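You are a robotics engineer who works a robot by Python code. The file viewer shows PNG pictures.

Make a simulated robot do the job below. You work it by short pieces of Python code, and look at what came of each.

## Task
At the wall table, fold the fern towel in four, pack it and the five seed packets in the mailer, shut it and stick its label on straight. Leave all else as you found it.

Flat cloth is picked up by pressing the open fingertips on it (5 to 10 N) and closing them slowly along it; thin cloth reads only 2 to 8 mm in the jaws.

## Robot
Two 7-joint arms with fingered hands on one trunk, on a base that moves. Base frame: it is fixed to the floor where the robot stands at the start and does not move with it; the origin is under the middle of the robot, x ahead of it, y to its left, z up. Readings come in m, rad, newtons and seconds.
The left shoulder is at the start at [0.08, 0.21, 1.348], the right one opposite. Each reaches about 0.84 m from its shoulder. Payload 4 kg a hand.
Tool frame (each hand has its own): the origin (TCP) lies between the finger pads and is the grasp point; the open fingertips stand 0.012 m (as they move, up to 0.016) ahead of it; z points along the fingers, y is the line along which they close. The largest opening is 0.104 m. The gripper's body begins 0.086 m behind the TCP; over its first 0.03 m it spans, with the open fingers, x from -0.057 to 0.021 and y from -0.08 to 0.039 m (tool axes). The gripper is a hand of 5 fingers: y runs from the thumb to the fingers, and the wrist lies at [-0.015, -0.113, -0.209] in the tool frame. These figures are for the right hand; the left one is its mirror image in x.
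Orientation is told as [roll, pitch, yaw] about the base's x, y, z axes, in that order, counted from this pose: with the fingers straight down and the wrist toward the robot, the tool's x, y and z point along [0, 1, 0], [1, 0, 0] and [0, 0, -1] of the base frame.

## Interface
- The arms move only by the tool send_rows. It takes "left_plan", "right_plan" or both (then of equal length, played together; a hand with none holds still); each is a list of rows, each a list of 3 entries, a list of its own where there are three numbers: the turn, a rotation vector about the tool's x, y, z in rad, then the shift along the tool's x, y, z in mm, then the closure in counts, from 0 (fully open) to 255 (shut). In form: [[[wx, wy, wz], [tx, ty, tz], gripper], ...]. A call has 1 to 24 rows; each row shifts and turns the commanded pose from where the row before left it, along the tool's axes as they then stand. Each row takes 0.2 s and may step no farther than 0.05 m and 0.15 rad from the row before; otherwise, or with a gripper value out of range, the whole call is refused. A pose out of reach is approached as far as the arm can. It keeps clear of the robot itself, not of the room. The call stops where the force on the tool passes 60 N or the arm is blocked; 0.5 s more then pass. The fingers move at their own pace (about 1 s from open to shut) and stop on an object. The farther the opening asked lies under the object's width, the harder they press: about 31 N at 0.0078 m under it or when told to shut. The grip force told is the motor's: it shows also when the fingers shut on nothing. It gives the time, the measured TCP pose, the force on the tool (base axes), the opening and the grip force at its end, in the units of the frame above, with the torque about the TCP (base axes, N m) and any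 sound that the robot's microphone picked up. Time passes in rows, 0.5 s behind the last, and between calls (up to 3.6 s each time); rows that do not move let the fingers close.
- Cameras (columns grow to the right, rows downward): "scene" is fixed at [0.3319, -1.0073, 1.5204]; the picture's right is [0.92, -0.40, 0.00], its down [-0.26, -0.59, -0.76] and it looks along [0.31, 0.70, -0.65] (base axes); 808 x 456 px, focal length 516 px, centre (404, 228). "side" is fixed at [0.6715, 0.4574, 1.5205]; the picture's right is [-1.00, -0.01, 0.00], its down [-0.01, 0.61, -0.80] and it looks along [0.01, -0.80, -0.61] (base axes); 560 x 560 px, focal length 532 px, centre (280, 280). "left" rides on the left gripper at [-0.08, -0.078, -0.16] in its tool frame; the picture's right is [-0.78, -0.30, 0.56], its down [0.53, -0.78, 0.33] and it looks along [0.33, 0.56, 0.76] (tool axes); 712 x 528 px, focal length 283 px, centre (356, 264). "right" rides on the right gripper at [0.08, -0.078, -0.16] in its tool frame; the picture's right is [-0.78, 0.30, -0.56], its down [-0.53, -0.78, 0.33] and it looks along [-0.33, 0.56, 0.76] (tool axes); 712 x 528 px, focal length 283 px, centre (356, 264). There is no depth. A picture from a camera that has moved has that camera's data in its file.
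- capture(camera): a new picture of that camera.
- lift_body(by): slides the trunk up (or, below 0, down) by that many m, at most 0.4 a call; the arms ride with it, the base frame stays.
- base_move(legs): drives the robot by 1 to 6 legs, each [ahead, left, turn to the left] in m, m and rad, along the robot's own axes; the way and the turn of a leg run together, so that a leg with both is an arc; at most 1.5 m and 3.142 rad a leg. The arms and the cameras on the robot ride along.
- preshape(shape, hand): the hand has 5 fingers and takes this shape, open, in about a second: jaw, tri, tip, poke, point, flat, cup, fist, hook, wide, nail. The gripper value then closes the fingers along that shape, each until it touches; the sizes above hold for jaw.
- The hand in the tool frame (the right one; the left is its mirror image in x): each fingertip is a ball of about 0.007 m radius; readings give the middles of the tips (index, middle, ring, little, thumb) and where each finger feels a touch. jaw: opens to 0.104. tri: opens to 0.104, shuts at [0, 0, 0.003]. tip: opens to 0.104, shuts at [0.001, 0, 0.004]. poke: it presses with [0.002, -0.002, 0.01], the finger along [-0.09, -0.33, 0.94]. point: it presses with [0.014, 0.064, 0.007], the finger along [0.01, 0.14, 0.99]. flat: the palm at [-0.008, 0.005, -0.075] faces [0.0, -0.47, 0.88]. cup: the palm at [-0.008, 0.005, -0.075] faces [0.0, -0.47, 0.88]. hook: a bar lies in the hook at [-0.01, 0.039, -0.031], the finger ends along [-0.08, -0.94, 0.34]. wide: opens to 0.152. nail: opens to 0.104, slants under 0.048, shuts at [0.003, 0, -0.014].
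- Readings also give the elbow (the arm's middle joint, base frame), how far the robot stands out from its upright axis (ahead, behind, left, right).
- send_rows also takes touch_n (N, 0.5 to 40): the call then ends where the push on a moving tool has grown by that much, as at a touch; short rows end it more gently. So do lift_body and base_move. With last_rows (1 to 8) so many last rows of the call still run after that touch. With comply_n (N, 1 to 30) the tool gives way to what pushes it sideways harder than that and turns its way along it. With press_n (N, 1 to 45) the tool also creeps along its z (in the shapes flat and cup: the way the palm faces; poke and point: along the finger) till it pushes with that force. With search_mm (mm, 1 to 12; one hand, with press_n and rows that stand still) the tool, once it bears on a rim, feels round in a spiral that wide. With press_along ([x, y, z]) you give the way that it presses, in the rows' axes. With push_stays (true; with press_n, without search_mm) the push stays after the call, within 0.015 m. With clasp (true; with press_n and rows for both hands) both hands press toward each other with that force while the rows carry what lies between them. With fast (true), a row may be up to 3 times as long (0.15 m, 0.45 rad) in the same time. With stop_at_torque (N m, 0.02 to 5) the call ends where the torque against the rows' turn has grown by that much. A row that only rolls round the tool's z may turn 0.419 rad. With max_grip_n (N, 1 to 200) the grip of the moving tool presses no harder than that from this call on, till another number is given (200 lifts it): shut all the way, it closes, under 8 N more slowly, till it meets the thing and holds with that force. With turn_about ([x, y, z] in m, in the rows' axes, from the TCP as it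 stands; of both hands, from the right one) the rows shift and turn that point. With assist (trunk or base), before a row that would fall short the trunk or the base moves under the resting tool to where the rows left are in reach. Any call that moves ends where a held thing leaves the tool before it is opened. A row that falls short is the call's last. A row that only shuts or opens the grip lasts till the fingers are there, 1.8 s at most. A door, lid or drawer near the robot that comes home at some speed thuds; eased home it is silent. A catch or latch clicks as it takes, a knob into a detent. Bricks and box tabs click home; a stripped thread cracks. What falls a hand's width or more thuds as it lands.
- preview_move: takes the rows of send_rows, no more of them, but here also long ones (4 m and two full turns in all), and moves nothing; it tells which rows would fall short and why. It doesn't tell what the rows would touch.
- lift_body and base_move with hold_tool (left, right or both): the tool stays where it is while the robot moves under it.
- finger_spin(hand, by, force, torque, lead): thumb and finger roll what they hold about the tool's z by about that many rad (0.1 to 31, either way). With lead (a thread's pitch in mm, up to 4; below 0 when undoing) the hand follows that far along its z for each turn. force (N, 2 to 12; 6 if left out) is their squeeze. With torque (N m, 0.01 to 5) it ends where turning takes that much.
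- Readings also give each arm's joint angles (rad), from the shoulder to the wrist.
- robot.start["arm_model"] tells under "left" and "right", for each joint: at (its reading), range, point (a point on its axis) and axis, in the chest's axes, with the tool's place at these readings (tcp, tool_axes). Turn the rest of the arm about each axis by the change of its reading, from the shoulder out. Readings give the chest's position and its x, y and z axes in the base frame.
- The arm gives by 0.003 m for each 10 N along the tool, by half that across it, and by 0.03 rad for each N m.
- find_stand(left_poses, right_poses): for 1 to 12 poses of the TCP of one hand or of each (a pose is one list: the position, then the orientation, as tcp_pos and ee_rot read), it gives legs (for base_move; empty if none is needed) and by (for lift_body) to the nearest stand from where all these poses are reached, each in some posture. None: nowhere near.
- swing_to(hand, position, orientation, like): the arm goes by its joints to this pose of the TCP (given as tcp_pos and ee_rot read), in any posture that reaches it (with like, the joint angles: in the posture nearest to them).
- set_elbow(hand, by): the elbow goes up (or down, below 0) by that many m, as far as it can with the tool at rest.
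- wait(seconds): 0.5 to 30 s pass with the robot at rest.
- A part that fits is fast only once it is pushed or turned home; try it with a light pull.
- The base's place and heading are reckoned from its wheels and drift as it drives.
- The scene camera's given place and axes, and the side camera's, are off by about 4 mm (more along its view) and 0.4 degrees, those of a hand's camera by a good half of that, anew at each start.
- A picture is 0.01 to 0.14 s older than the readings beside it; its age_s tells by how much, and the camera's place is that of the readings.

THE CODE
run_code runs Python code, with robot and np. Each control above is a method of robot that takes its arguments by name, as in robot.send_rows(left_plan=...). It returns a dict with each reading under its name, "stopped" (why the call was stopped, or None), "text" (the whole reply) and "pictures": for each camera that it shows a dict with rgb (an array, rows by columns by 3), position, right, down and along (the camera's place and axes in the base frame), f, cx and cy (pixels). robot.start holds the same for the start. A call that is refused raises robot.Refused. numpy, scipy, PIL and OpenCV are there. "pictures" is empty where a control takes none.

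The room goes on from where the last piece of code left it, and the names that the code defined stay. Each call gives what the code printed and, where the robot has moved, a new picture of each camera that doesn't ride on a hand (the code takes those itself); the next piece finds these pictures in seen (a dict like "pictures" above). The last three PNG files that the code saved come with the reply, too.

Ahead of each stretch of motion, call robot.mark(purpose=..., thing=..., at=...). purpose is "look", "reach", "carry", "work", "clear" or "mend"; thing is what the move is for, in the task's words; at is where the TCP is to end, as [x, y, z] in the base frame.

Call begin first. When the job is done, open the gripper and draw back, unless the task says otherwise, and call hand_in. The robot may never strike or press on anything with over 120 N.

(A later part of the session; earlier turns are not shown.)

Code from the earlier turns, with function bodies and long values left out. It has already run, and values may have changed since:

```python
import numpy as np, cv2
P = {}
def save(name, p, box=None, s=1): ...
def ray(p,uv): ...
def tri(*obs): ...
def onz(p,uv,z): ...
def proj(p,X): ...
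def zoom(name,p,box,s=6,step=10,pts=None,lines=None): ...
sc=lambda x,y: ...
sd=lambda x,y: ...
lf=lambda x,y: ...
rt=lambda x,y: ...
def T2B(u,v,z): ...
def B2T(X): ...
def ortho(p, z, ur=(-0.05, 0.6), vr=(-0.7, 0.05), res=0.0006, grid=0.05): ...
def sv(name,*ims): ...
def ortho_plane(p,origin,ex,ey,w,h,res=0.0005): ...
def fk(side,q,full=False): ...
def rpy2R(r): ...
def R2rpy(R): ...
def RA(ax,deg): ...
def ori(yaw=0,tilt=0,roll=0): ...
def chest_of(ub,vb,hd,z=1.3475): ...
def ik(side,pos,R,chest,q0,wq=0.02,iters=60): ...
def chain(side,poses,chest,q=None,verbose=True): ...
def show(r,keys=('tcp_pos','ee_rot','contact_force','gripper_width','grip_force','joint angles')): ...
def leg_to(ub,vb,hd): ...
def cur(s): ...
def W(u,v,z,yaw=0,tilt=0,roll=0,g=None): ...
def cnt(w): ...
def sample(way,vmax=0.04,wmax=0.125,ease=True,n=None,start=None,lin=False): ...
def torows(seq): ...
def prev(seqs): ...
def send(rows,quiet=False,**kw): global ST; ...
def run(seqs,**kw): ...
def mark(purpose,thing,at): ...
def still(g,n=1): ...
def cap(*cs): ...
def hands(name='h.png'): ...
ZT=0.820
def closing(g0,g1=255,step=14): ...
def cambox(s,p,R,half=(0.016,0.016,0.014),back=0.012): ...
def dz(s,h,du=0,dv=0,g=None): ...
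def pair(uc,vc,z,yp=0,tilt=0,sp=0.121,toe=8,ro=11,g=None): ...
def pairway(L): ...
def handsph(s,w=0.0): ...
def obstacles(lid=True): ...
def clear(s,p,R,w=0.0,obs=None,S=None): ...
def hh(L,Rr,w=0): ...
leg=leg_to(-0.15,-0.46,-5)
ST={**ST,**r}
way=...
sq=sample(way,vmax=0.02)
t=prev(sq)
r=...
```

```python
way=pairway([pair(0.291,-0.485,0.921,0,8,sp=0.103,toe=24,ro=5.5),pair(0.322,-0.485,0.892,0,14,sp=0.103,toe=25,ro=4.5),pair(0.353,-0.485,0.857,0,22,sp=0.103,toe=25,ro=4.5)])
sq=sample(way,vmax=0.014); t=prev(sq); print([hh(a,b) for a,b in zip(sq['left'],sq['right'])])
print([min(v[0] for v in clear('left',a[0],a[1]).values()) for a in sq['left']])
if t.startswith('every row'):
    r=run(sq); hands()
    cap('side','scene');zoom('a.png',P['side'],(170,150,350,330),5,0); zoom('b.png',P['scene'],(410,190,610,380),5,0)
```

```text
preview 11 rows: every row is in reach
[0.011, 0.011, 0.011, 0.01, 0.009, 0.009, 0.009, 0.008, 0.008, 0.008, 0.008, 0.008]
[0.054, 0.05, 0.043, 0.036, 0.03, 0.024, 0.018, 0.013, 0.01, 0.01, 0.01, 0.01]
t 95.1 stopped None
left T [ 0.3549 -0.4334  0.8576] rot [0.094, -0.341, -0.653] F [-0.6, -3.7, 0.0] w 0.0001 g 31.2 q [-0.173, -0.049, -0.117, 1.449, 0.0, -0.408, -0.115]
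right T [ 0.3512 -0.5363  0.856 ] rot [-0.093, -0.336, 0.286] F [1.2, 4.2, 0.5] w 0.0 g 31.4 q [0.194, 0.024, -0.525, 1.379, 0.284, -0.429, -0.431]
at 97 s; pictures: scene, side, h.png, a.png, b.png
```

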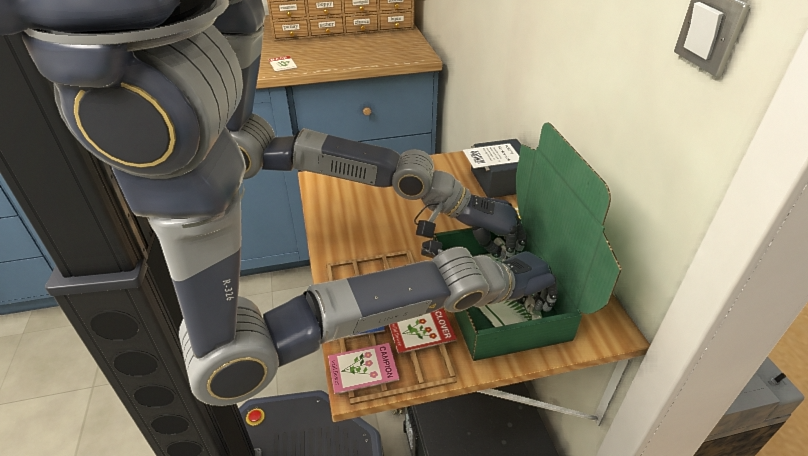

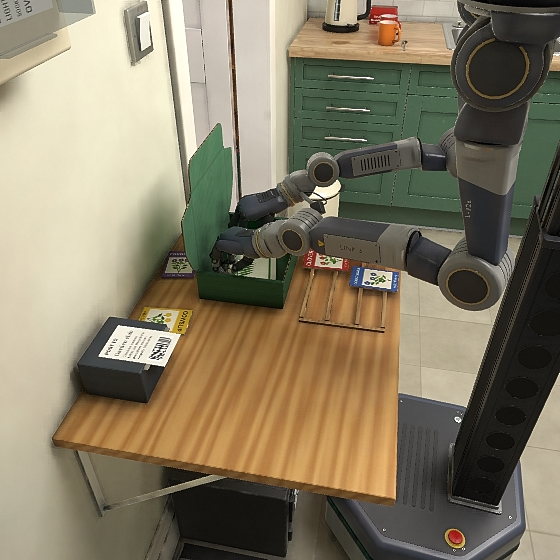

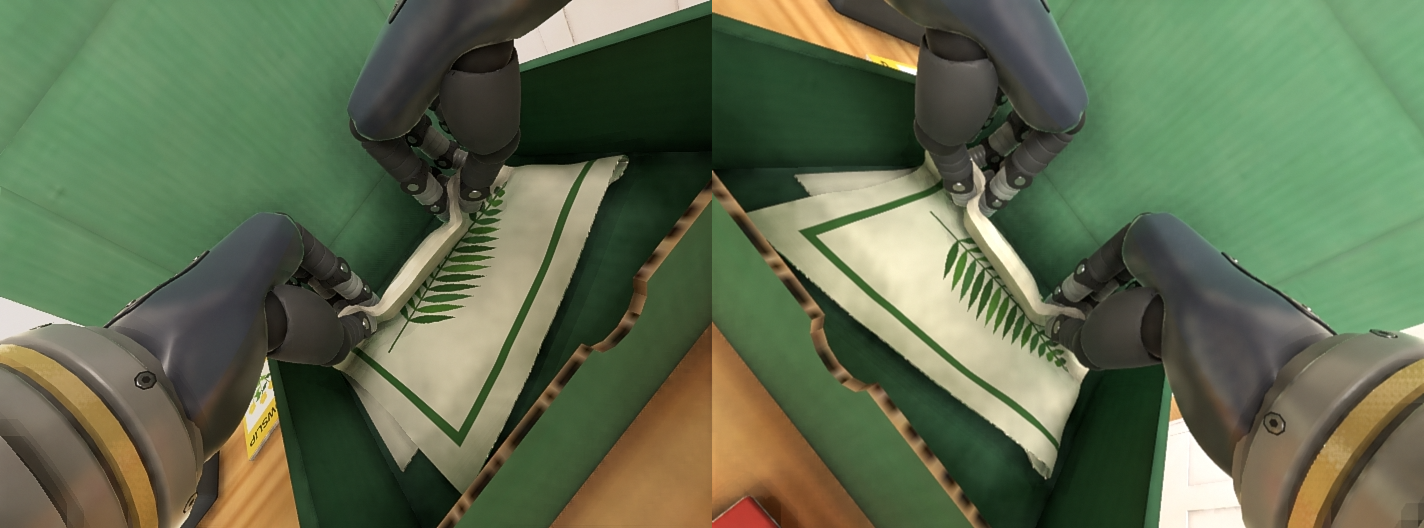

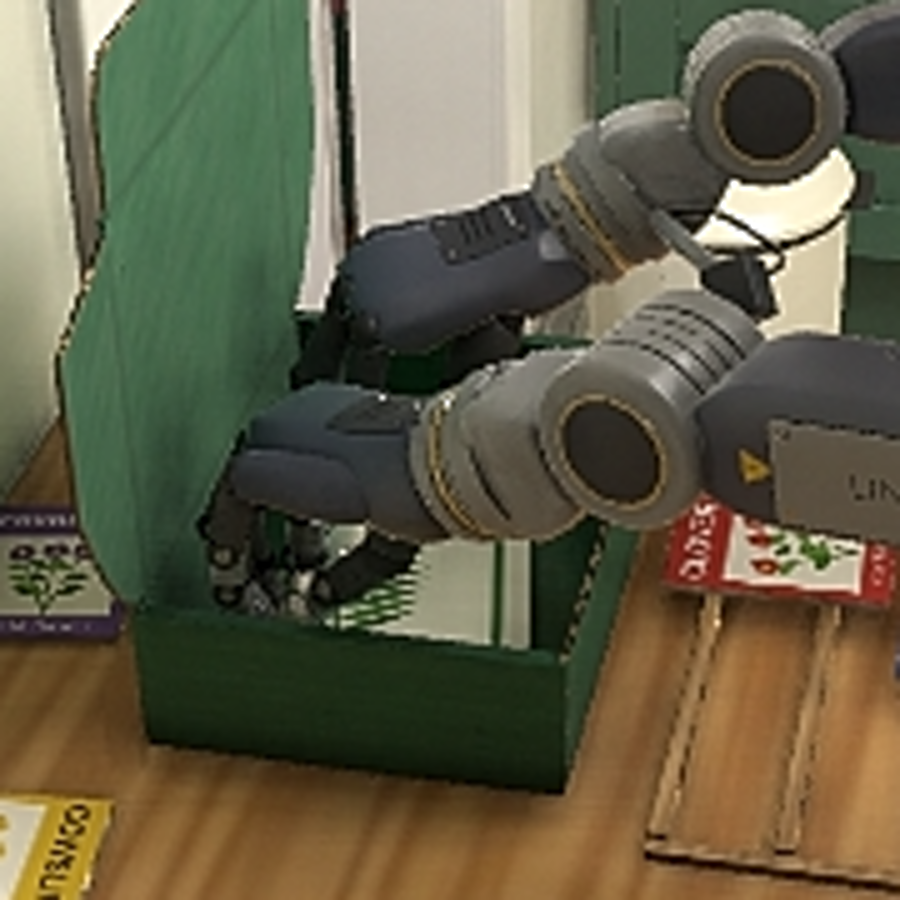

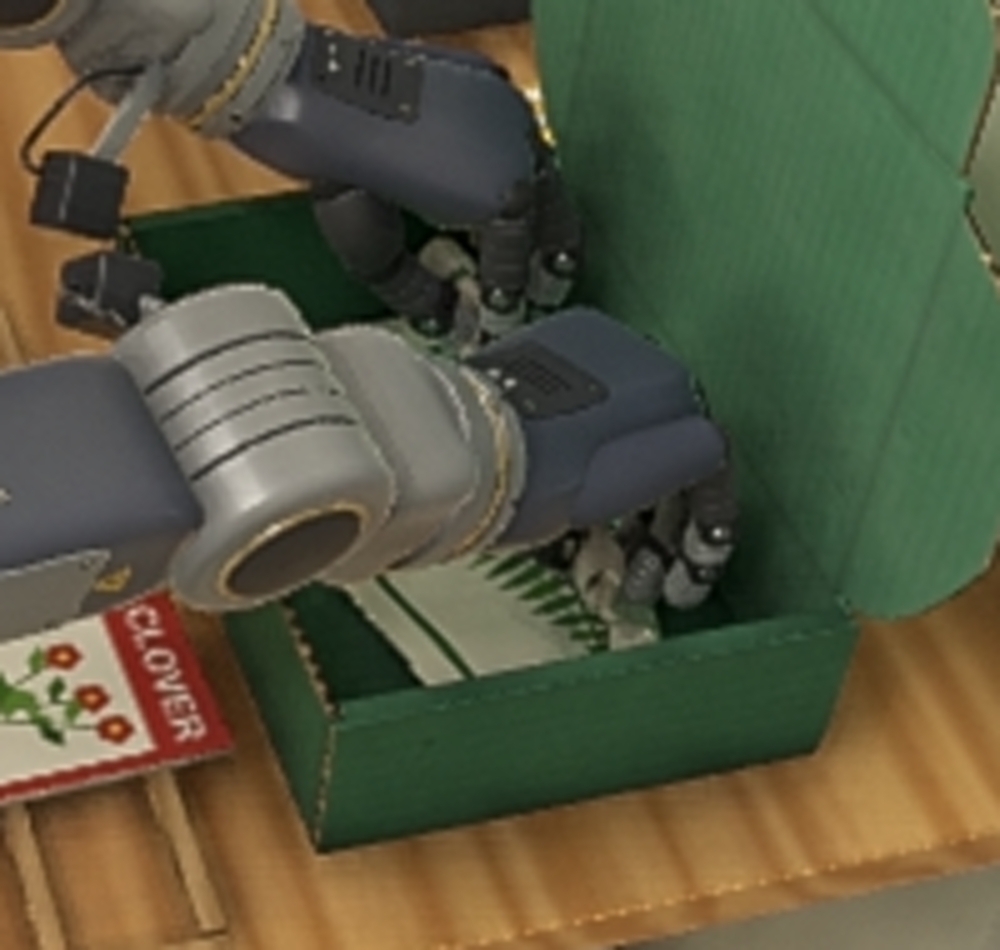

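```python
sv('c.png',*[ortho(P[c],ZT+0.007,(0.2,0.43),(-0.64,-0.34),0.0005) for c in ('left','right')])
g4=cnt(0.022)
way=pairway([pair(0.356,-0.485,0.868,0,21,sp=0.104,toe=25,ro=4.5,g=g4),pair(0.354,-0.485,0.90,0,20,sp=0.108,toe=25,ro=4.5),pair(0.33,-0.485,0.945,0,12,sp=0.13,toe=28,ro=4)])
way['left'].append(W(0.31,-0.375,0.985,-45,0,0,g=cnt(0.05)))
way['right'].append(W(0.27,-0.575,0.975,50,0,0,g=cnt(0.05)))
sq=sample(way,vmax=0.022); t=prev(sq); print([hh(a,b,0.025) for a,b in zip(sq['left'],sq['right'])])
print([min(v[0] for v in clear('left',a[0],a[1],0.025).values()) for a in sq['left']])
if t.startswith('every row'):
    mark('clear','fern towel',sq['right'][-1][0])
    r=send({s:still(g4,2)+[[a,b,min(c,g4)] for a,b,c in torows(q)] for s,q in sq.items()}); hands()
    cap('side','scene')
    sv('b.png',*[ortho(P[c],ZT+0.007,(0.2,0.43),(-0.64,-0.34),0.0005) for c in ('left','right')])
```

```text
preview 11 rows: every row is in reach
[0.008, 0.008, 0.01, 0.012, 0.018, 0.028, 0.042, 0.062, 0.084, 0.099, 0.113, 0.121]
[0.003, 0.002, 0.002, 0.003, 0.006, 0.013, 0.02, 0.025, 0.027, 0.028, 0.029, 0.029]
t 106.4 stopped None
left T [ 0.3063 -0.3759  0.9851] rot [0.003, 0.001, -0.964] F [-0.3, -0.3, -0.5] w 0.049 g 0.1 q [-0.021, 0.157, 0.016, 1.859, 0.391, -1.496, -0.618]
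right T [ 0.2699 -0.5771  0.9779] rot [0.002, -0.008, 0.69] F [-0.2, 0.4, -0.5] w 0.0491 g 0.0 q [0.302, 0.169, -0.445, 1.827, 0.525, -1.491, -0.714]
at 106 s; pictures: scene, side, c.png, h.png, b.png
```

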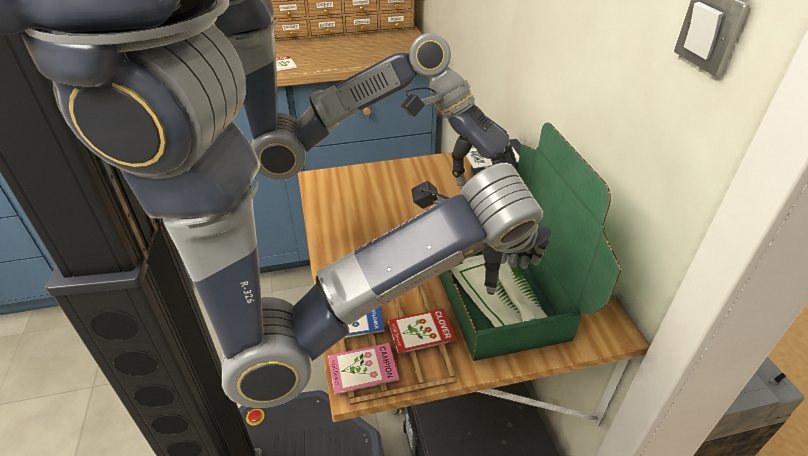

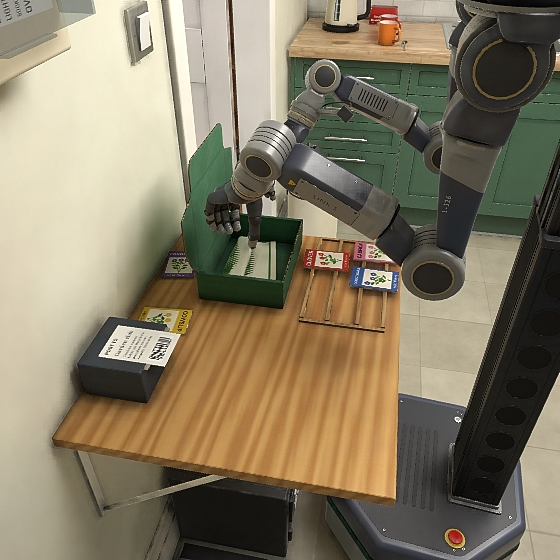

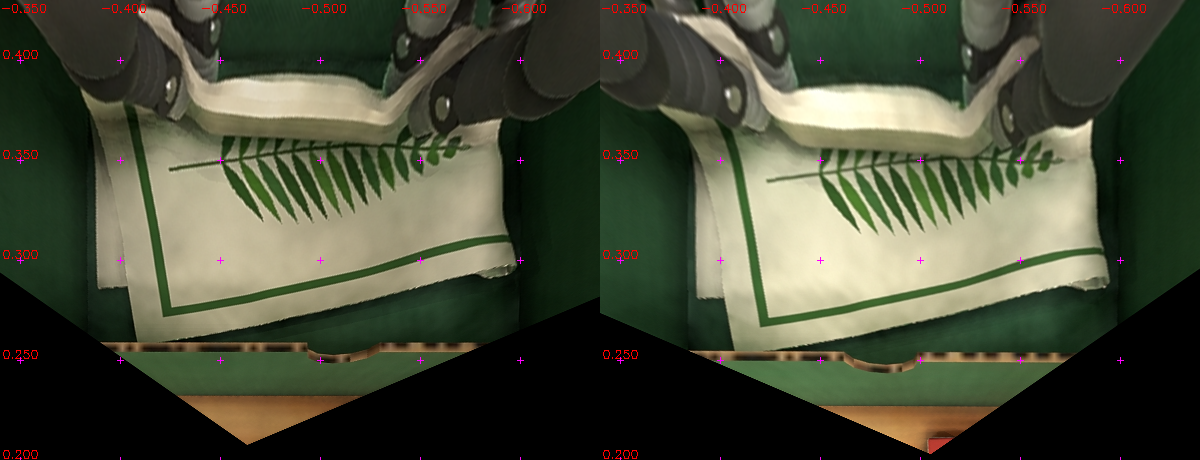

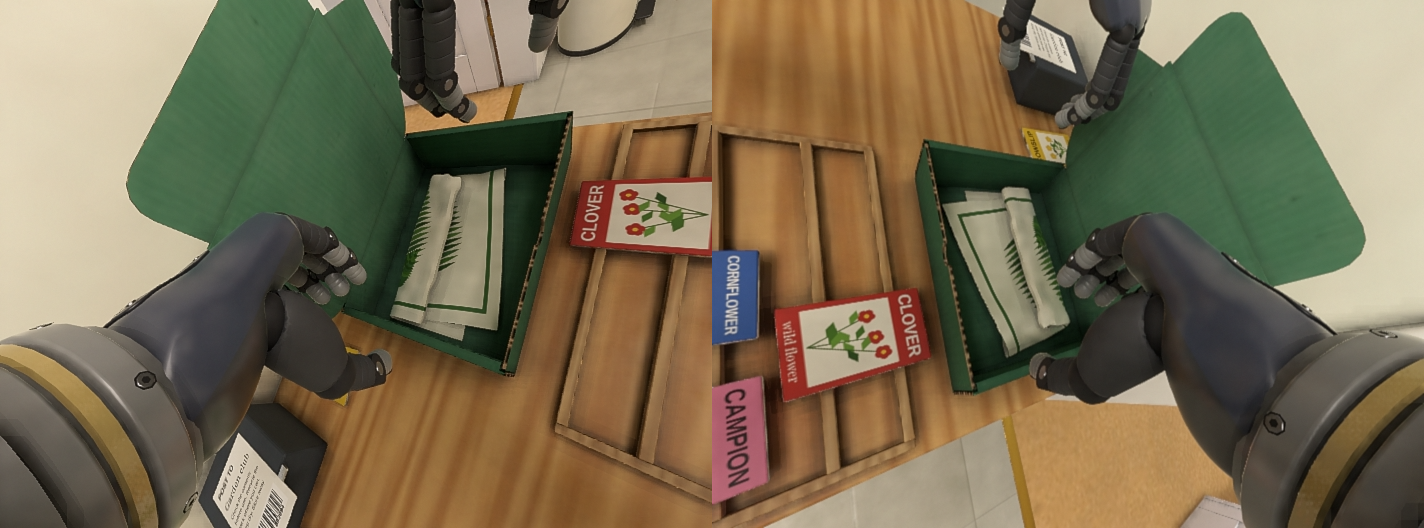

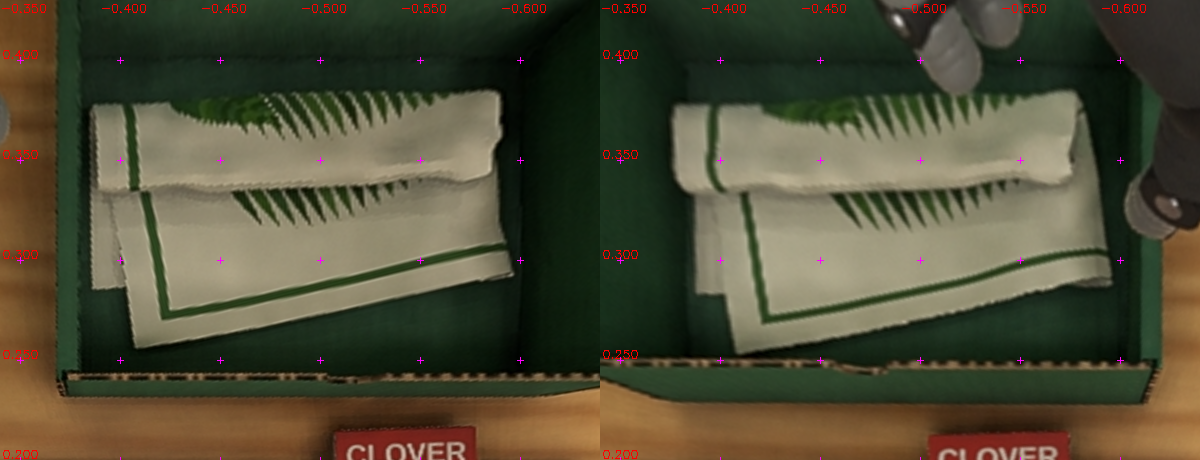

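```python
g5=cnt(0.006)
way={'left':[W(0.305,-0.43,0.955,-25,0,0,g=cnt(0.02)),W(0.308,-0.50,0.905,-3,2,0,g=g5),W(0.311,-0.503,0.85,0,2,0)],
     'right':[W(0.19,-0.60,0.965,68,0,0,g=cnt(0.08)),W(0.11,-0.605,0.935,82,0,0,g=cnt(0.09)),W(0.10,-0.605,0.925,85,0,0)]}
sq=sample(way,vmax=0.03); t=prev(sq); print([hh(a,b,0.05) for a,b in zip(sq['left'],sq['right'])])
print([min(v[0] for v in clear('left',a[0],a[1],0.02).values()) for a in sq['left']])
print(clear('left',*W(0.323,-0.503,0.84,0,2,0)[:2],0.085))
if t.startswith('every row'):
    mark('mend','fern towel',T2B(0.311,-0.503,0.838))
    r=run(sq)
    r=send({'left':still(g5,5)},press_n=3); print(r['left_torque']); hands()
```

```text
preview 10 rows: every row is in reach
[0.112, 0.115, 0.121, 0.125, 0.099, 0.076, 0.055, 0.05, 0.047, 0.045, 0.043]
[0.033, 0.035, 0.037, 0.04, 0.041, 0.043, 0.042, 0.042, 0.037, 0.027, 0.019]
{'front': (0.025, 22), 'back': (0.011, 7), 'lwall': (0.069, 17), 'rwall': (0.076, 4), 'printer': (0.244, 17), 'label': (0.258, 19), 'wall': (0.134, 7), 'table': (0.008, 20), 'lid': (0.017, 7), 'dust': (0.031, 8)}
t 108.9 stopped None
left T [ 0.3137 -0.5025  0.8484] rot [0.004, -0.033, -0.179] F [0.3, -0.2, -0.1] w 0.0056 g 0.1 q [-0.456, 0.185, -0.26, 1.339, -0.494, -1.072, 0.951]
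right T [ 0.0985 -0.6028  0.9241] rot [-0.007, 0.01, 1.297] F [-0.5, 1.7, -0.6] w 0.0923 g 0.1 q [0.422, -0.278, -0.243, 2.005, 0.579, -1.812, -1.632]
t 110.2 stopped None
left T [ 0.3128 -0.5015  0.8423] rot [0.004, -0.033, -0.179] F [-0.2, -0.3, 0.5] w 0.0068 g 0.1 q [-0.456, 0.187, -0.26, 1.318, -0.497, -1.054, 0.96]
right T [ 0.0986 -0.6028  0.9241] rot [-0.007, 0.01, 1.297] F [0.0, 0.4, -0.6] w 0.0923 g 0.1 q [0.422, -0.278, -0.243, 2.005, 0.579, -1.812, -1.632]
[0.01, -0.01, -0.01]
at 110 s; pictures: scene, side, h.png
```

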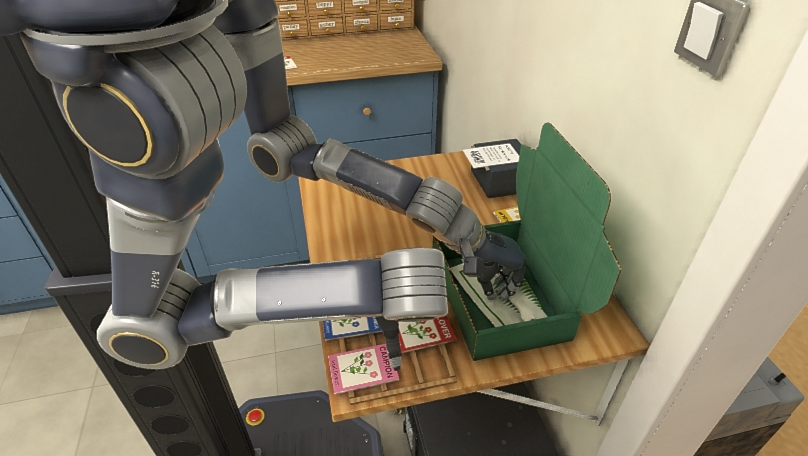

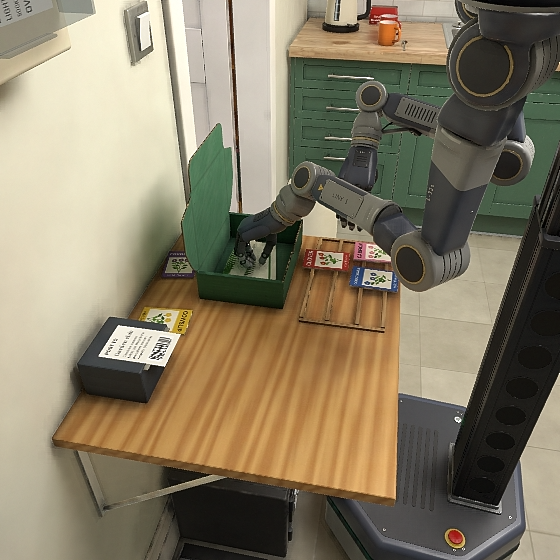

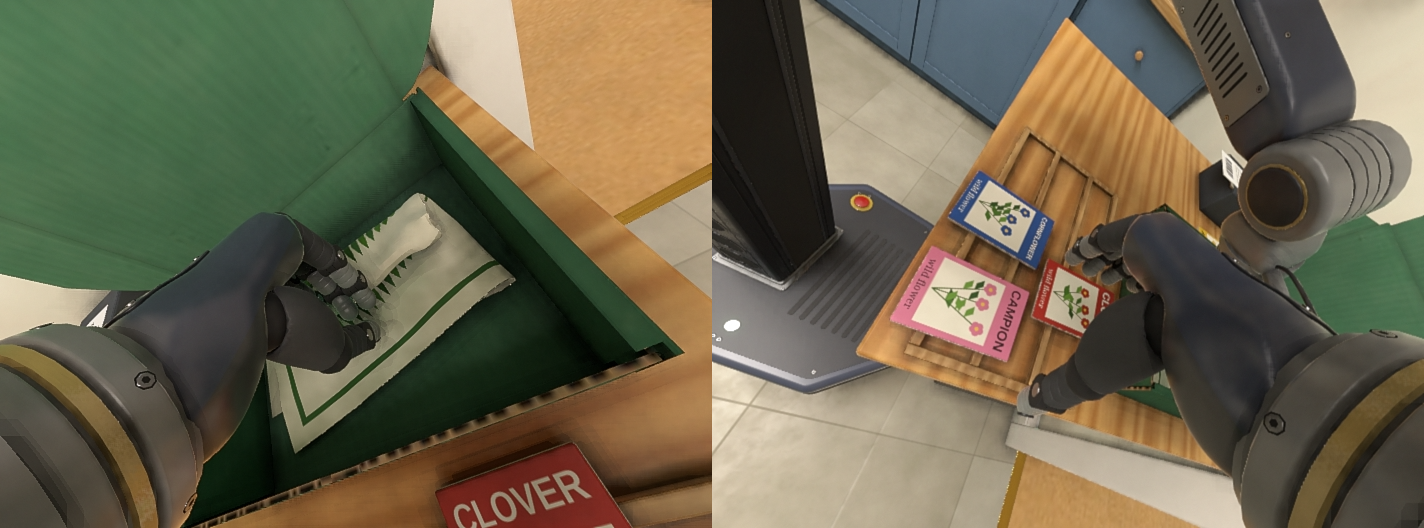

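```python
r=send({'left':[[[0,0,0],[0,0,3.5],g5]]+still(g5,4)},press_n=3.5); print(r['left_torque'])
if r['left_contact_force'][2]>2:
    gs=np.linspace(g5,cnt(0.084),11)[1:]
    r=send({'left':[[[0,0,0],[0,1.1,0],int(g)] for g in gs]+still(gs[-1],3)},press_n=3.5); print(r['left_torque'],r['left_fingertips'])
hands(); cap('side','scene'); zoom('b.png',P['scene'],(410,190,610,380),5,0)
sv('a.png',ortho(P['left'],ZT+0.007,(0.2,0.43),(-0.64,-0.34),0.0005))
```

```text
t 111.5 stopped None
left T [ 0.3142 -0.5017  0.8385] rot [0.004, -0.033, -0.179] F [-0.9, 0.4, 2.6] w 0.0067 g 0.0 q [-0.456, 0.188, -0.26, 1.302, -0.501, -1.042, 0.969]
right T [ 0.0985 -0.6027  0.9241] rot [-0.007, 0.01, 1.297] F [0.2, 0.3, 0.0] w 0.0923 g 0.0 q [0.422, -0.276, -0.244, 2.004, 0.579, -1.812, -1.63]
[0.0, 0.03, -0.01]
t 114.6 stopped None
left T [ 0.3253 -0.5027  0.8362] rot [0.002, -0.031, -0.179] F [0.5, -0.9, 1.8] w 0.042 g 5.9 q [-0.445, 0.218, -0.251, 1.265, -0.487, -1.025, 0.953]
right T [ 0.0987 -0.6048  0.9229] rot [-0.007, 0.01, 1.297] F [-0.1, 0.9, 0.3] w 0.0923 g 0.0 q [0.422, -0.276, -0.244, 2.004, 0.579, -1.812, -1.63]
[0.0, 0.04, -0.02] [[-0.0059, 0.026, 0.0028], [0.0099, 0.0343, 0.0029], [0.0276, 0.0378, 0.0014], [0.0417, 0.0377, -0.0117], [-0.0006, -0.0144, 0.0003]]
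at 115 s; pictures: scene, side, h.png, b.png, a.png
```

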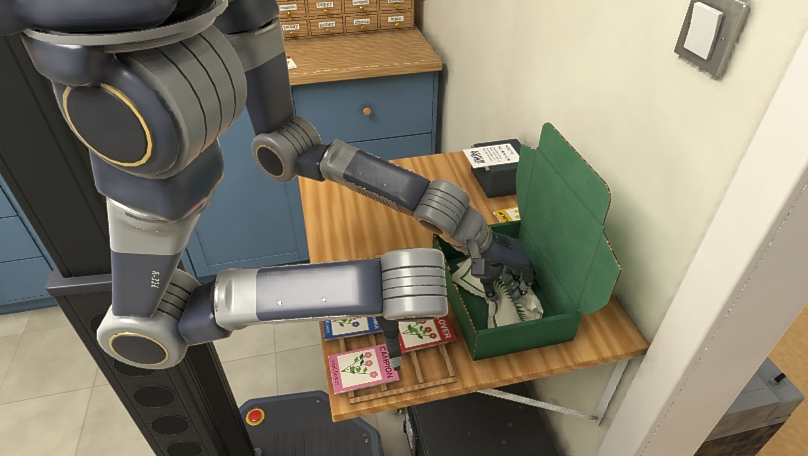

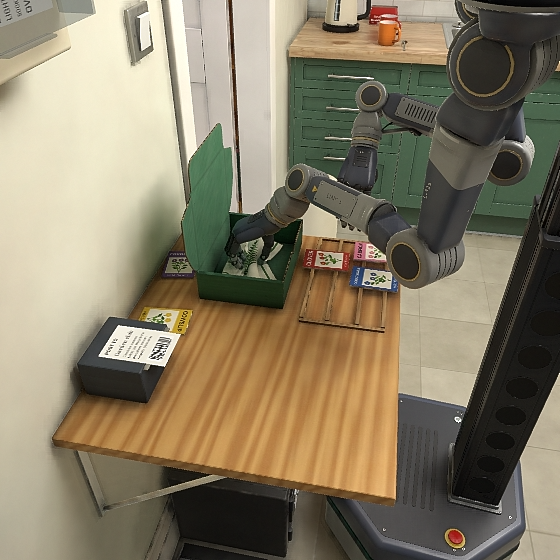

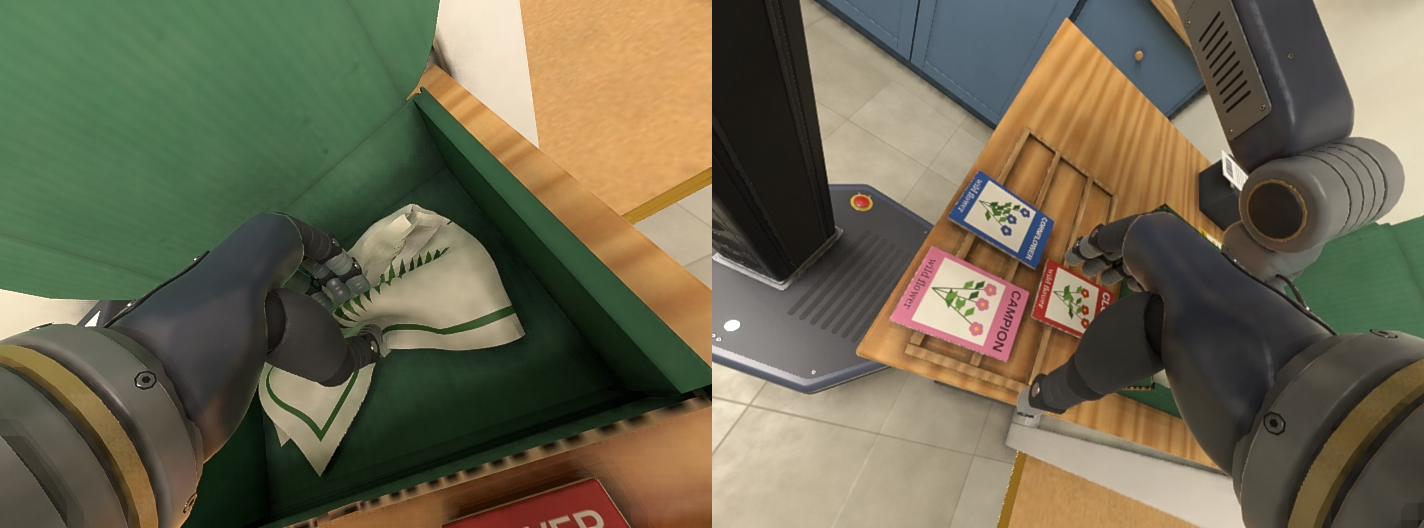

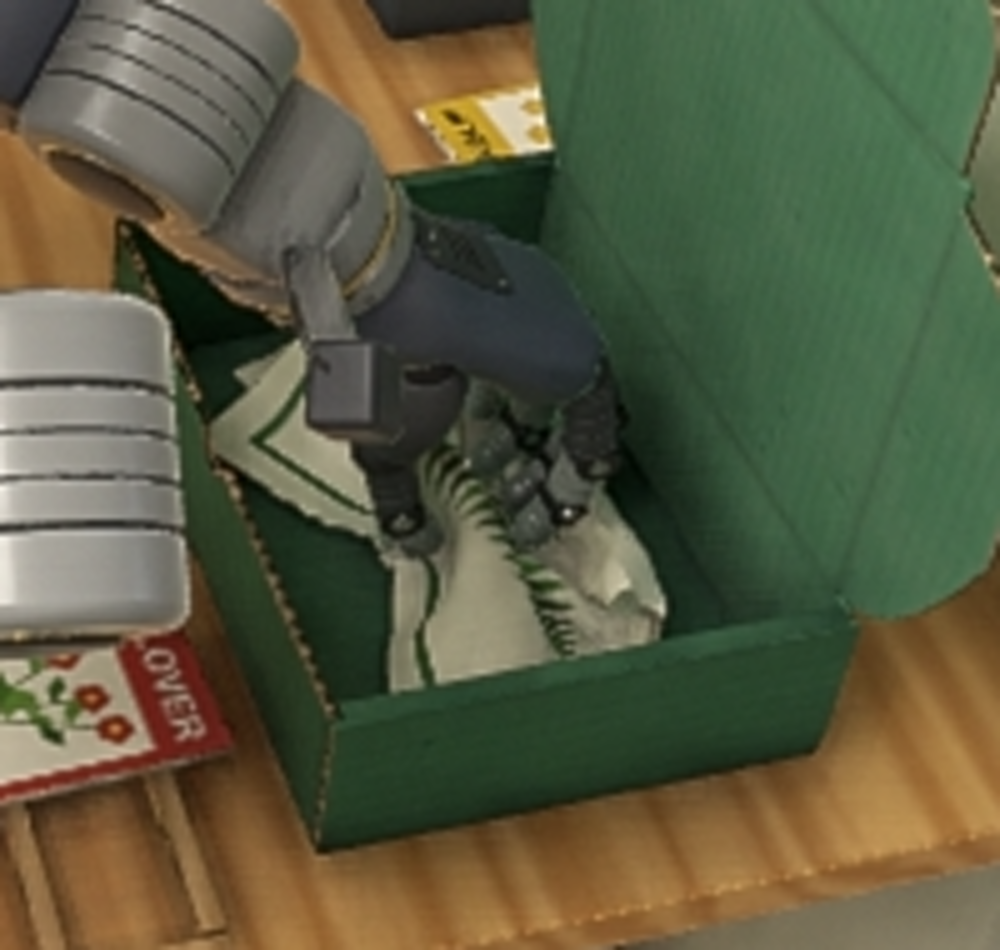

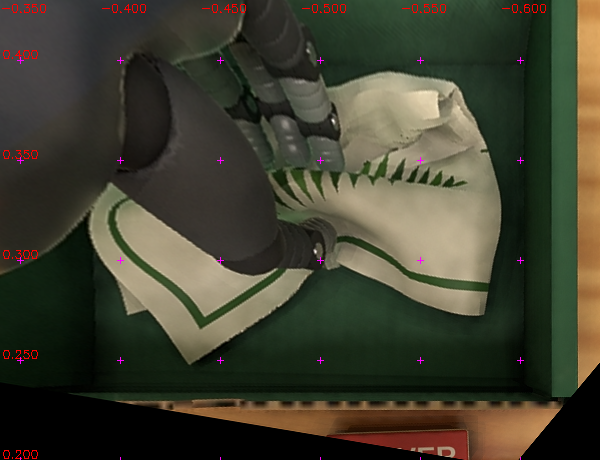

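```python
print(r['text'])
cap('left','side')
zoom('a.png',P['left'],(220,170,560,500),3.2,0)
zoom('b.png',P['side'],(190,200,320,310),8,0)
```

```text
t: 114.6
left_tcp_pos: [0.7447, -0.5066, 0.8362]
left_ee_rot: [0.002, -0.031, -0.179]
left_contact_force: [0.5, -0.9, 1.8]
left_mean force: [-0.72, 0.45, 4.33]
left_torque: [0.0, 0.04, -0.02]
left_gripper_width: 0.042
left_grip_force: 5.9
left_shape: jaw
left_fingertips: [[-0.0059, 0.026, 0.0028], [0.0099, 0.0343, 0.0029], [0.0276, 0.0378, 0.0014], [0.0417, 0.0377, -0.0117], [-0.0006, -0.0144, 0.0003]]
left_joint angles: [-0.445, 0.218, -0.251, 1.265, -0.487, -1.025, 0.953]
left_elbow: [0.4592, -0.2222, 1.052]
right_tcp_pos: [0.5034, -0.5661, 0.9229]
right_ee_rot: [-0.007, 0.01, 1.297]
right_contact_force: [-0.1, 0.9, 0.3]
right_mean force: [0.11, 0.19, -0.02]
right_torque: [0.01, 0.01, 0.01]
right_gripper_width: 0.0923
right_grip_force: 0.0
right_shape: jaw
right_fingertips: [[0.0064, 0.0521, 0.0043], [-0.0112, 0.0525, 0.0037], [-0.0286, 0.0529, 0.0015], [-0.0414, 0.0517, -0.0165], [0.0, -0.0541, 0.0021]]
right_joint angles: [0.422, -0.276, -0.244, 2.004, 0.579, -1.812, -1.63]
right_elbow: [0.2273, -0.5409, 1.069]
left joints allow a turn about the tool's z of: [2.618, -1.745]
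trunk travel left (down, up): [-0.723, 0.117]
robot x, y, heading: [0.2842, -0.3759, -0.27]
stands out: [0.544, 0.27, 0.296, 0.296]
chest position: [0.2866, -0.3807, 1.3476]
chest axes: [[0.9643, -0.2647, -0.0017], [0.2647, 0.9643, 0.0003], [0.0016, -0.0007, 1.0]]
at 115 s; pictures: a.png, b.png
```

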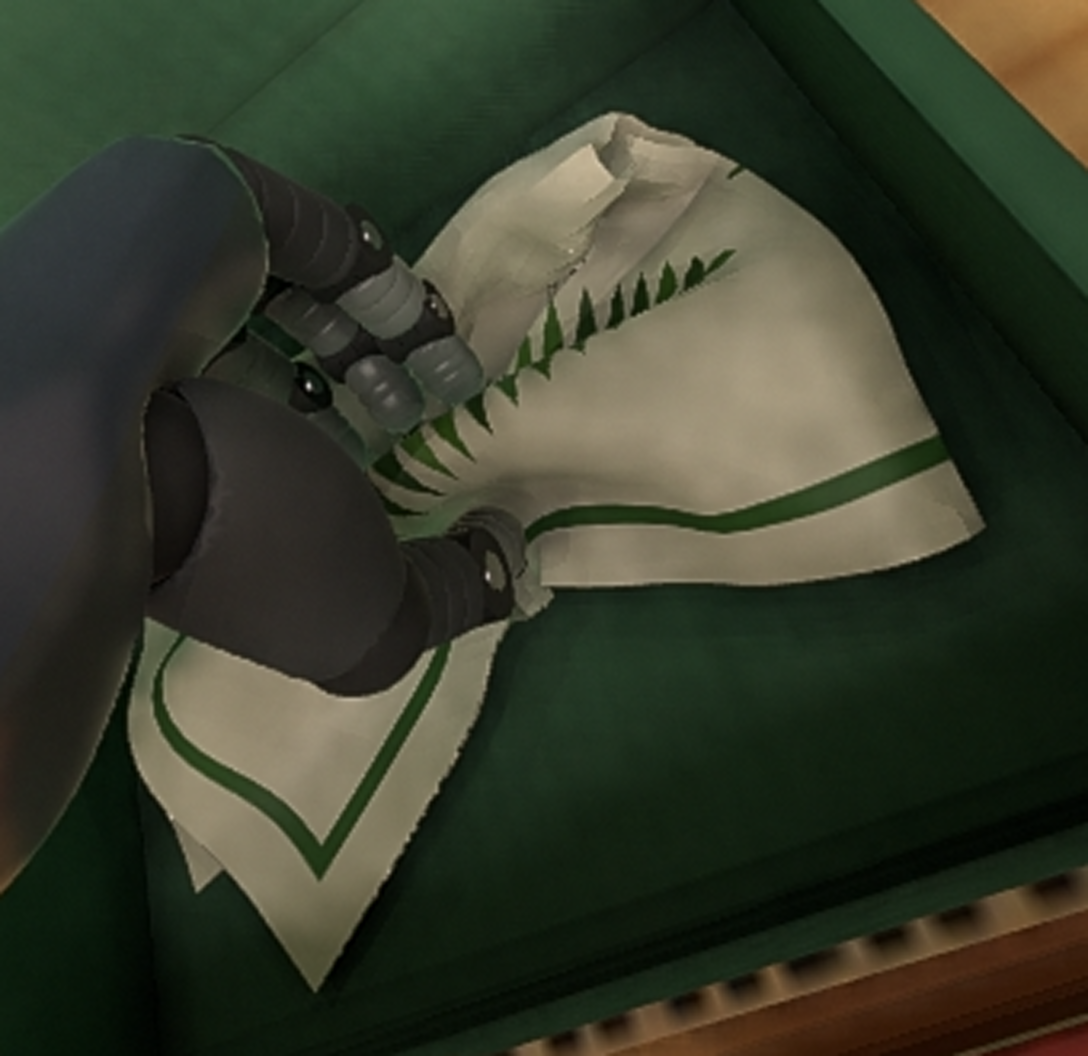

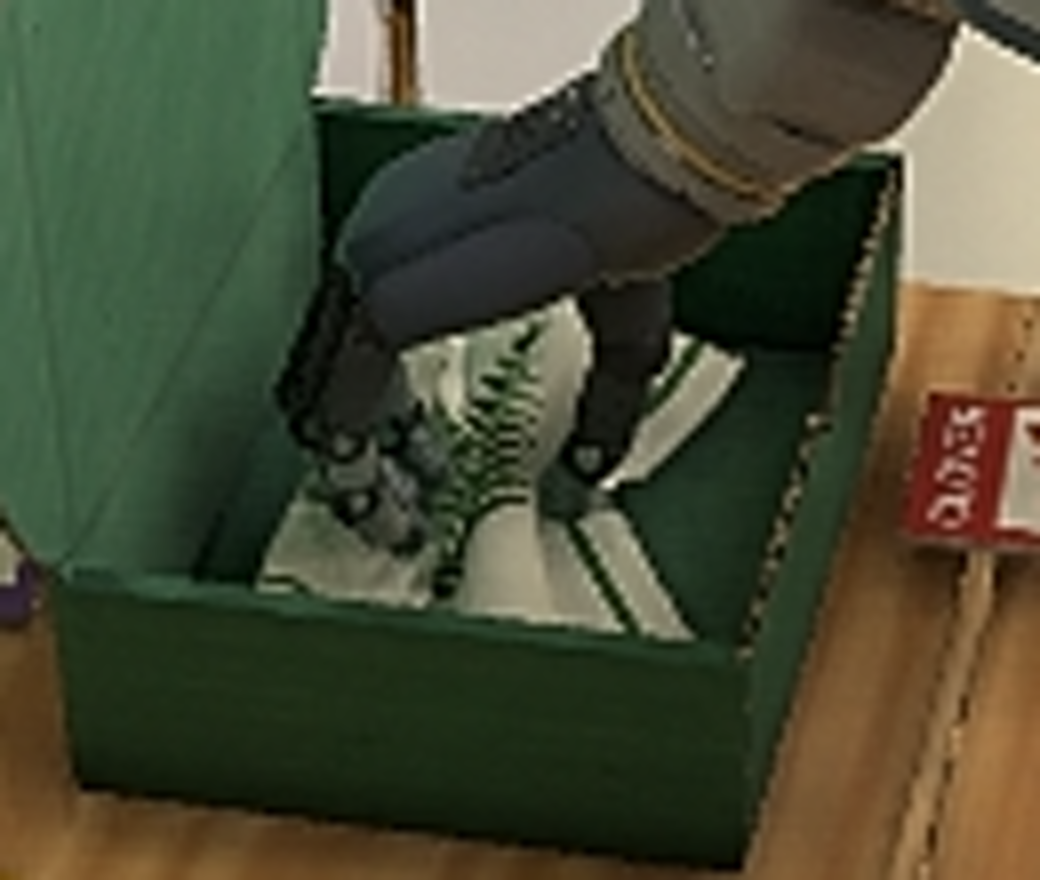

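```python
g6=14
rows=[[[0,0,0],[0,-2.5,-0.3],g6],[[0,0,0],[0,-2.5,-0.3],g6],[[0,0,0],[0,0,0],g6],[[0,0,0],[0,0,-4],g6],[[0,0,0],[0,0,-12],g6],[[0,0,0],[0,0,-20],g6],[[0,0,0],[0,0,-12],g6]]
mark('mend','fern towel',T2B(0.32,-0.503,0.885))
r=send({'left':rows}); print(r['left_fingertips'])
cap('left','side','scene')
zoom('a.png',P['left'],(220,170,560,500),3.2,0)
sv('b.png',zoom(None,P['side'],(190,200,320,310),7,0),zoom(None,P['scene'],(430,230,570,340),7,0))
sv('c.png',ortho(P['left'],ZT+0.007,(0.2,0.43),(-0.64,-0.34),0.0005))
```

```text
t 117.3 stopped None
left T [ 0.3179 -0.4998  0.8837] rot [0.004, -0.033, -0.179] F [0.5, -1.1, -0.7] w 0.0968 g 0.0 q [-0.447, 0.204, -0.251, 1.436, -0.456, -1.168, 0.873]
right T [ 0.1001 -0.6034  0.9241] rot [-0.007, 0.01, 1.297] F [0.8, -0.3, -0.1] w 0.0923 g 0.1 q [0.422, -0.278, -0.243, 2.005, 0.579, -1.812, -1.632]
[[-0.0057, 0.0548, 0.0043], [0.0111, 0.057, 0.0035], [0.028, 0.0558, 0.0003], [0.0433, 0.0543, -0.0184], [0.0006, -0.0564, 0.002]]
at 117 s; pictures: scene, side, a.png, b.png, c.png
```

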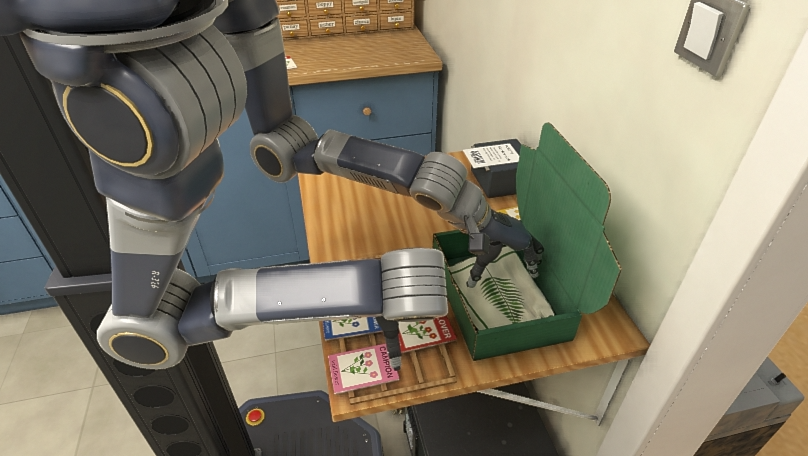

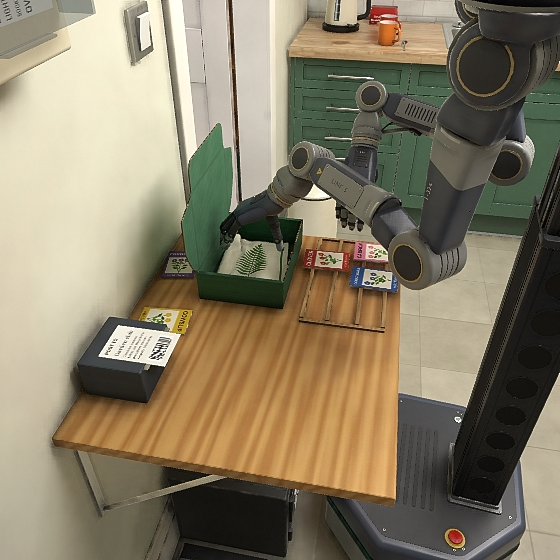

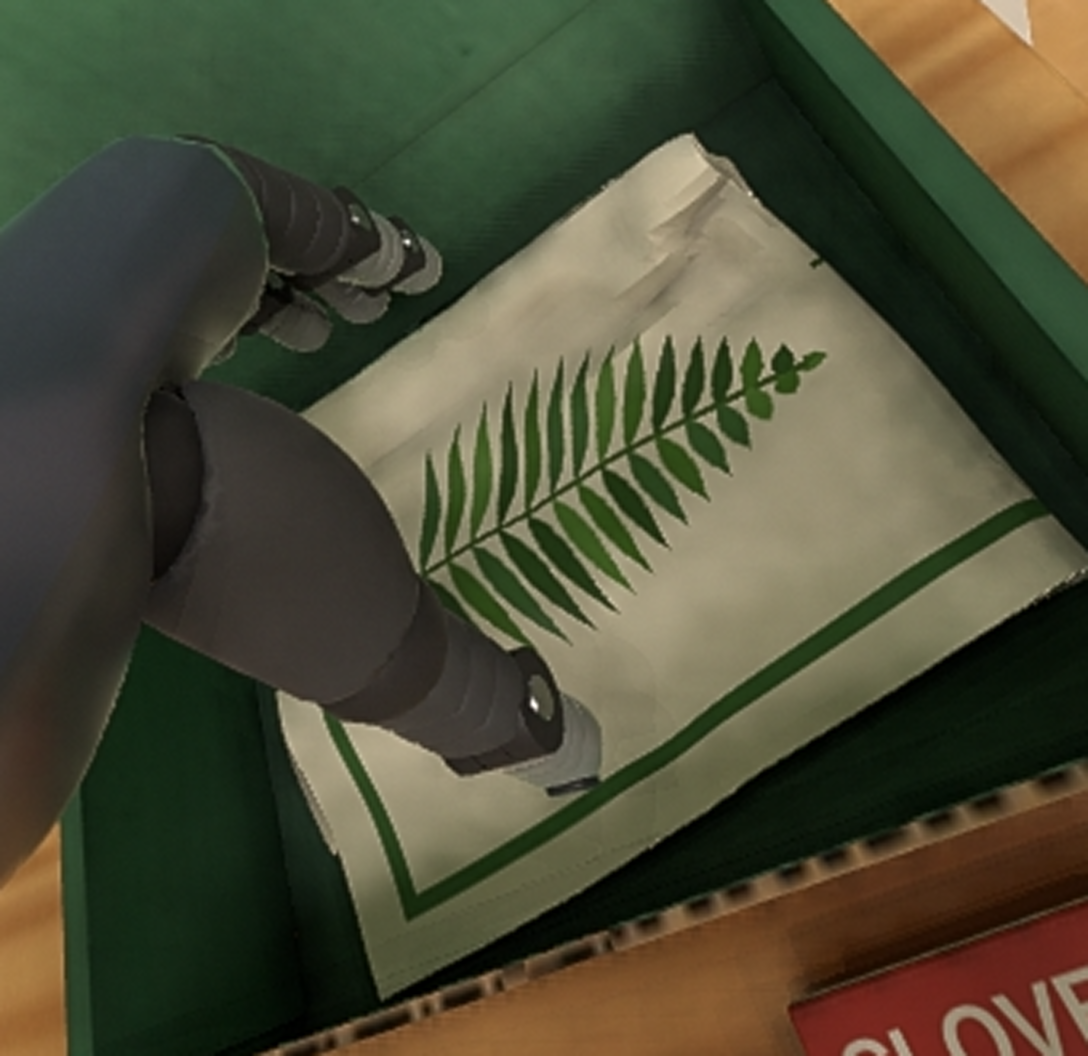

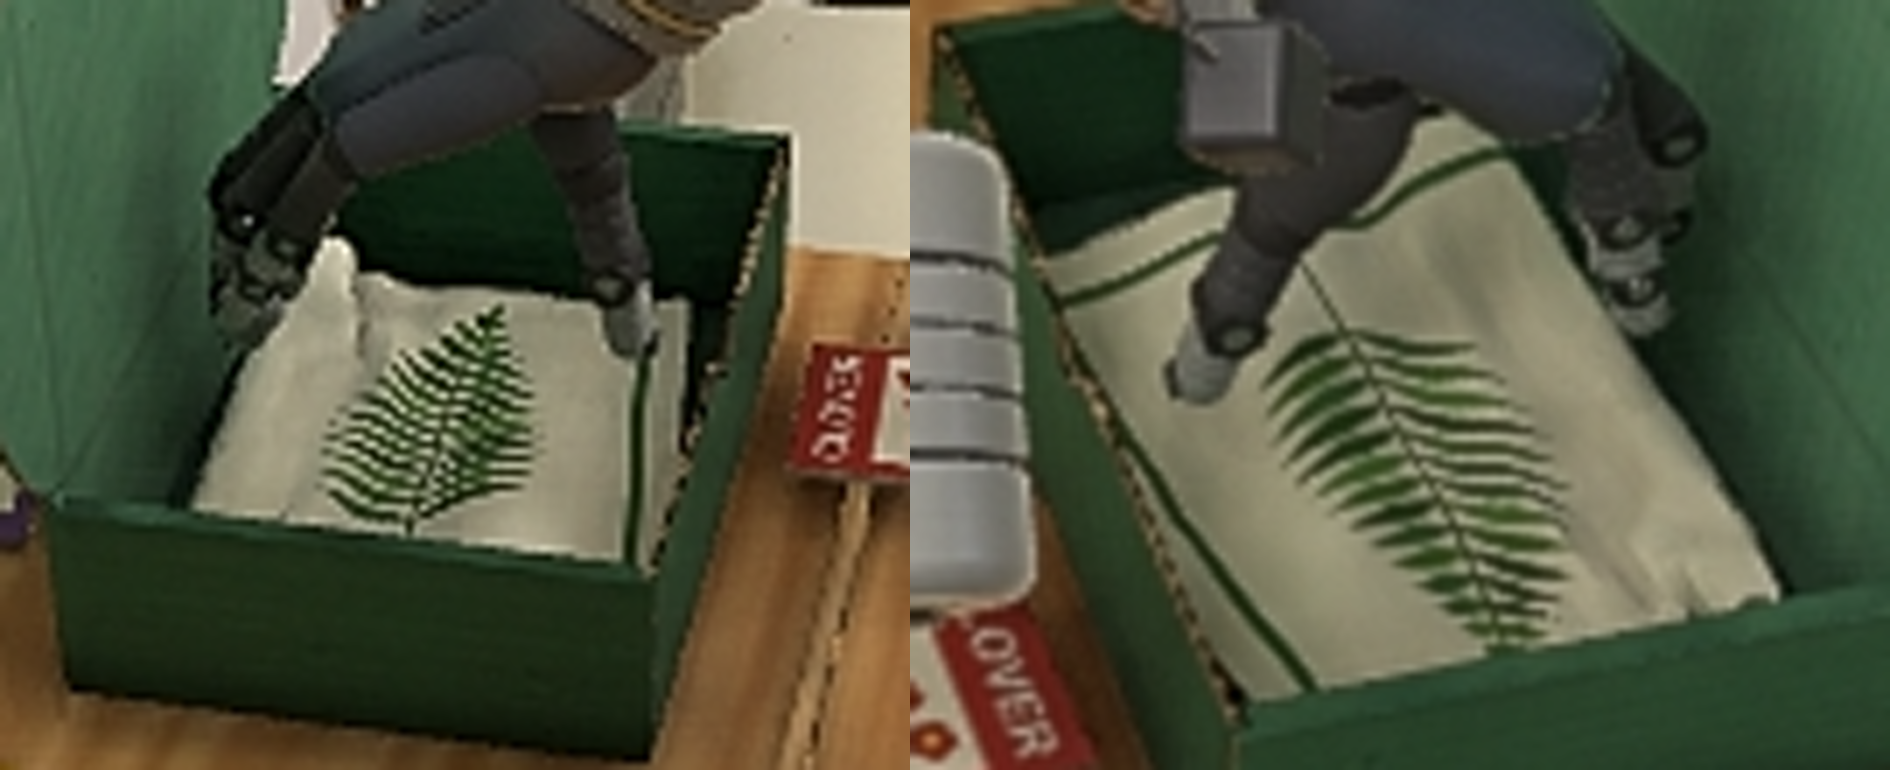

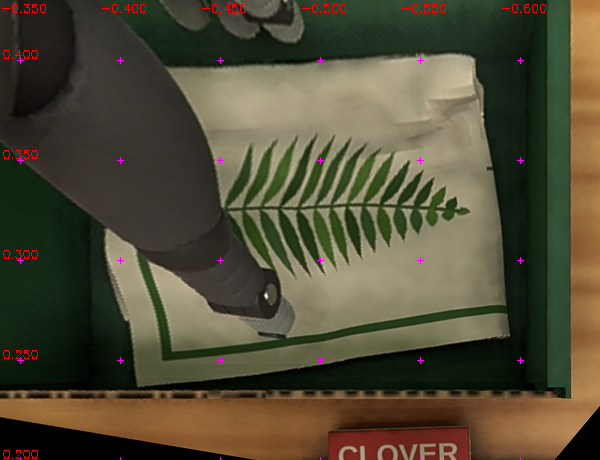

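```python
g7=cnt(0.086)
way={'left':[W(0.313,-0.49,0.93,-8,0,0,g=g7),W(0.30,-0.36,0.945,-55,0,0)]}
sq=sample(way,vmax=0.035); t=prev(sq)
print([min(v[0] for v in clear('left',a[0],a[1],0.09).values()) for a in sq['left']])
if t.startswith('every row'):
    mark('reach','cowslip seed packet',T2B(0.44,-0.286,0.832))
    r=run(sq)
    cap('left','side','scene')
    zoom('a.png',P['left'],(340,140,600,400),4,0)
    sv('b.png',zoom(None,P['side'],(190,200,320,310),7,0),zoom(None,P['scene'],(430,230,570,340),7,0))
    sv('c.png',*[ortho(P[c],ZT+0.007,(0.2,0.43),(-0.64,-0.34),0.0004) for c in ('left','scene')])
```

```text
preview 11 rows: every row is in reach
[0.015, 0.016, 0.017, 0.02, 0.022, 0.022, 0.022, 0.022, 0.024, 0.025, 0.027, 0.028]
t 119.9 stopped None
left T [ 0.2994 -0.3622  0.9432] rot [-0.001, -0.012, -1.143] F [0.4, 0.7, -0.6] w 0.09 g 0.1 q [0.047, 0.115, 0.04, 1.744, 0.525, -1.459, -0.916]
right T [ 0.1002 -0.6031  0.9241] rot [-0.007, 0.01, 1.297] F [0.2, 0.4, 0.0] w 0.0923 g 0.1 q [0.422, -0.278, -0.243, 2.005, 0.579, -1.812, -1.632]
at 120 s; pictures: scene, side, a.png, b.png, c.png
```

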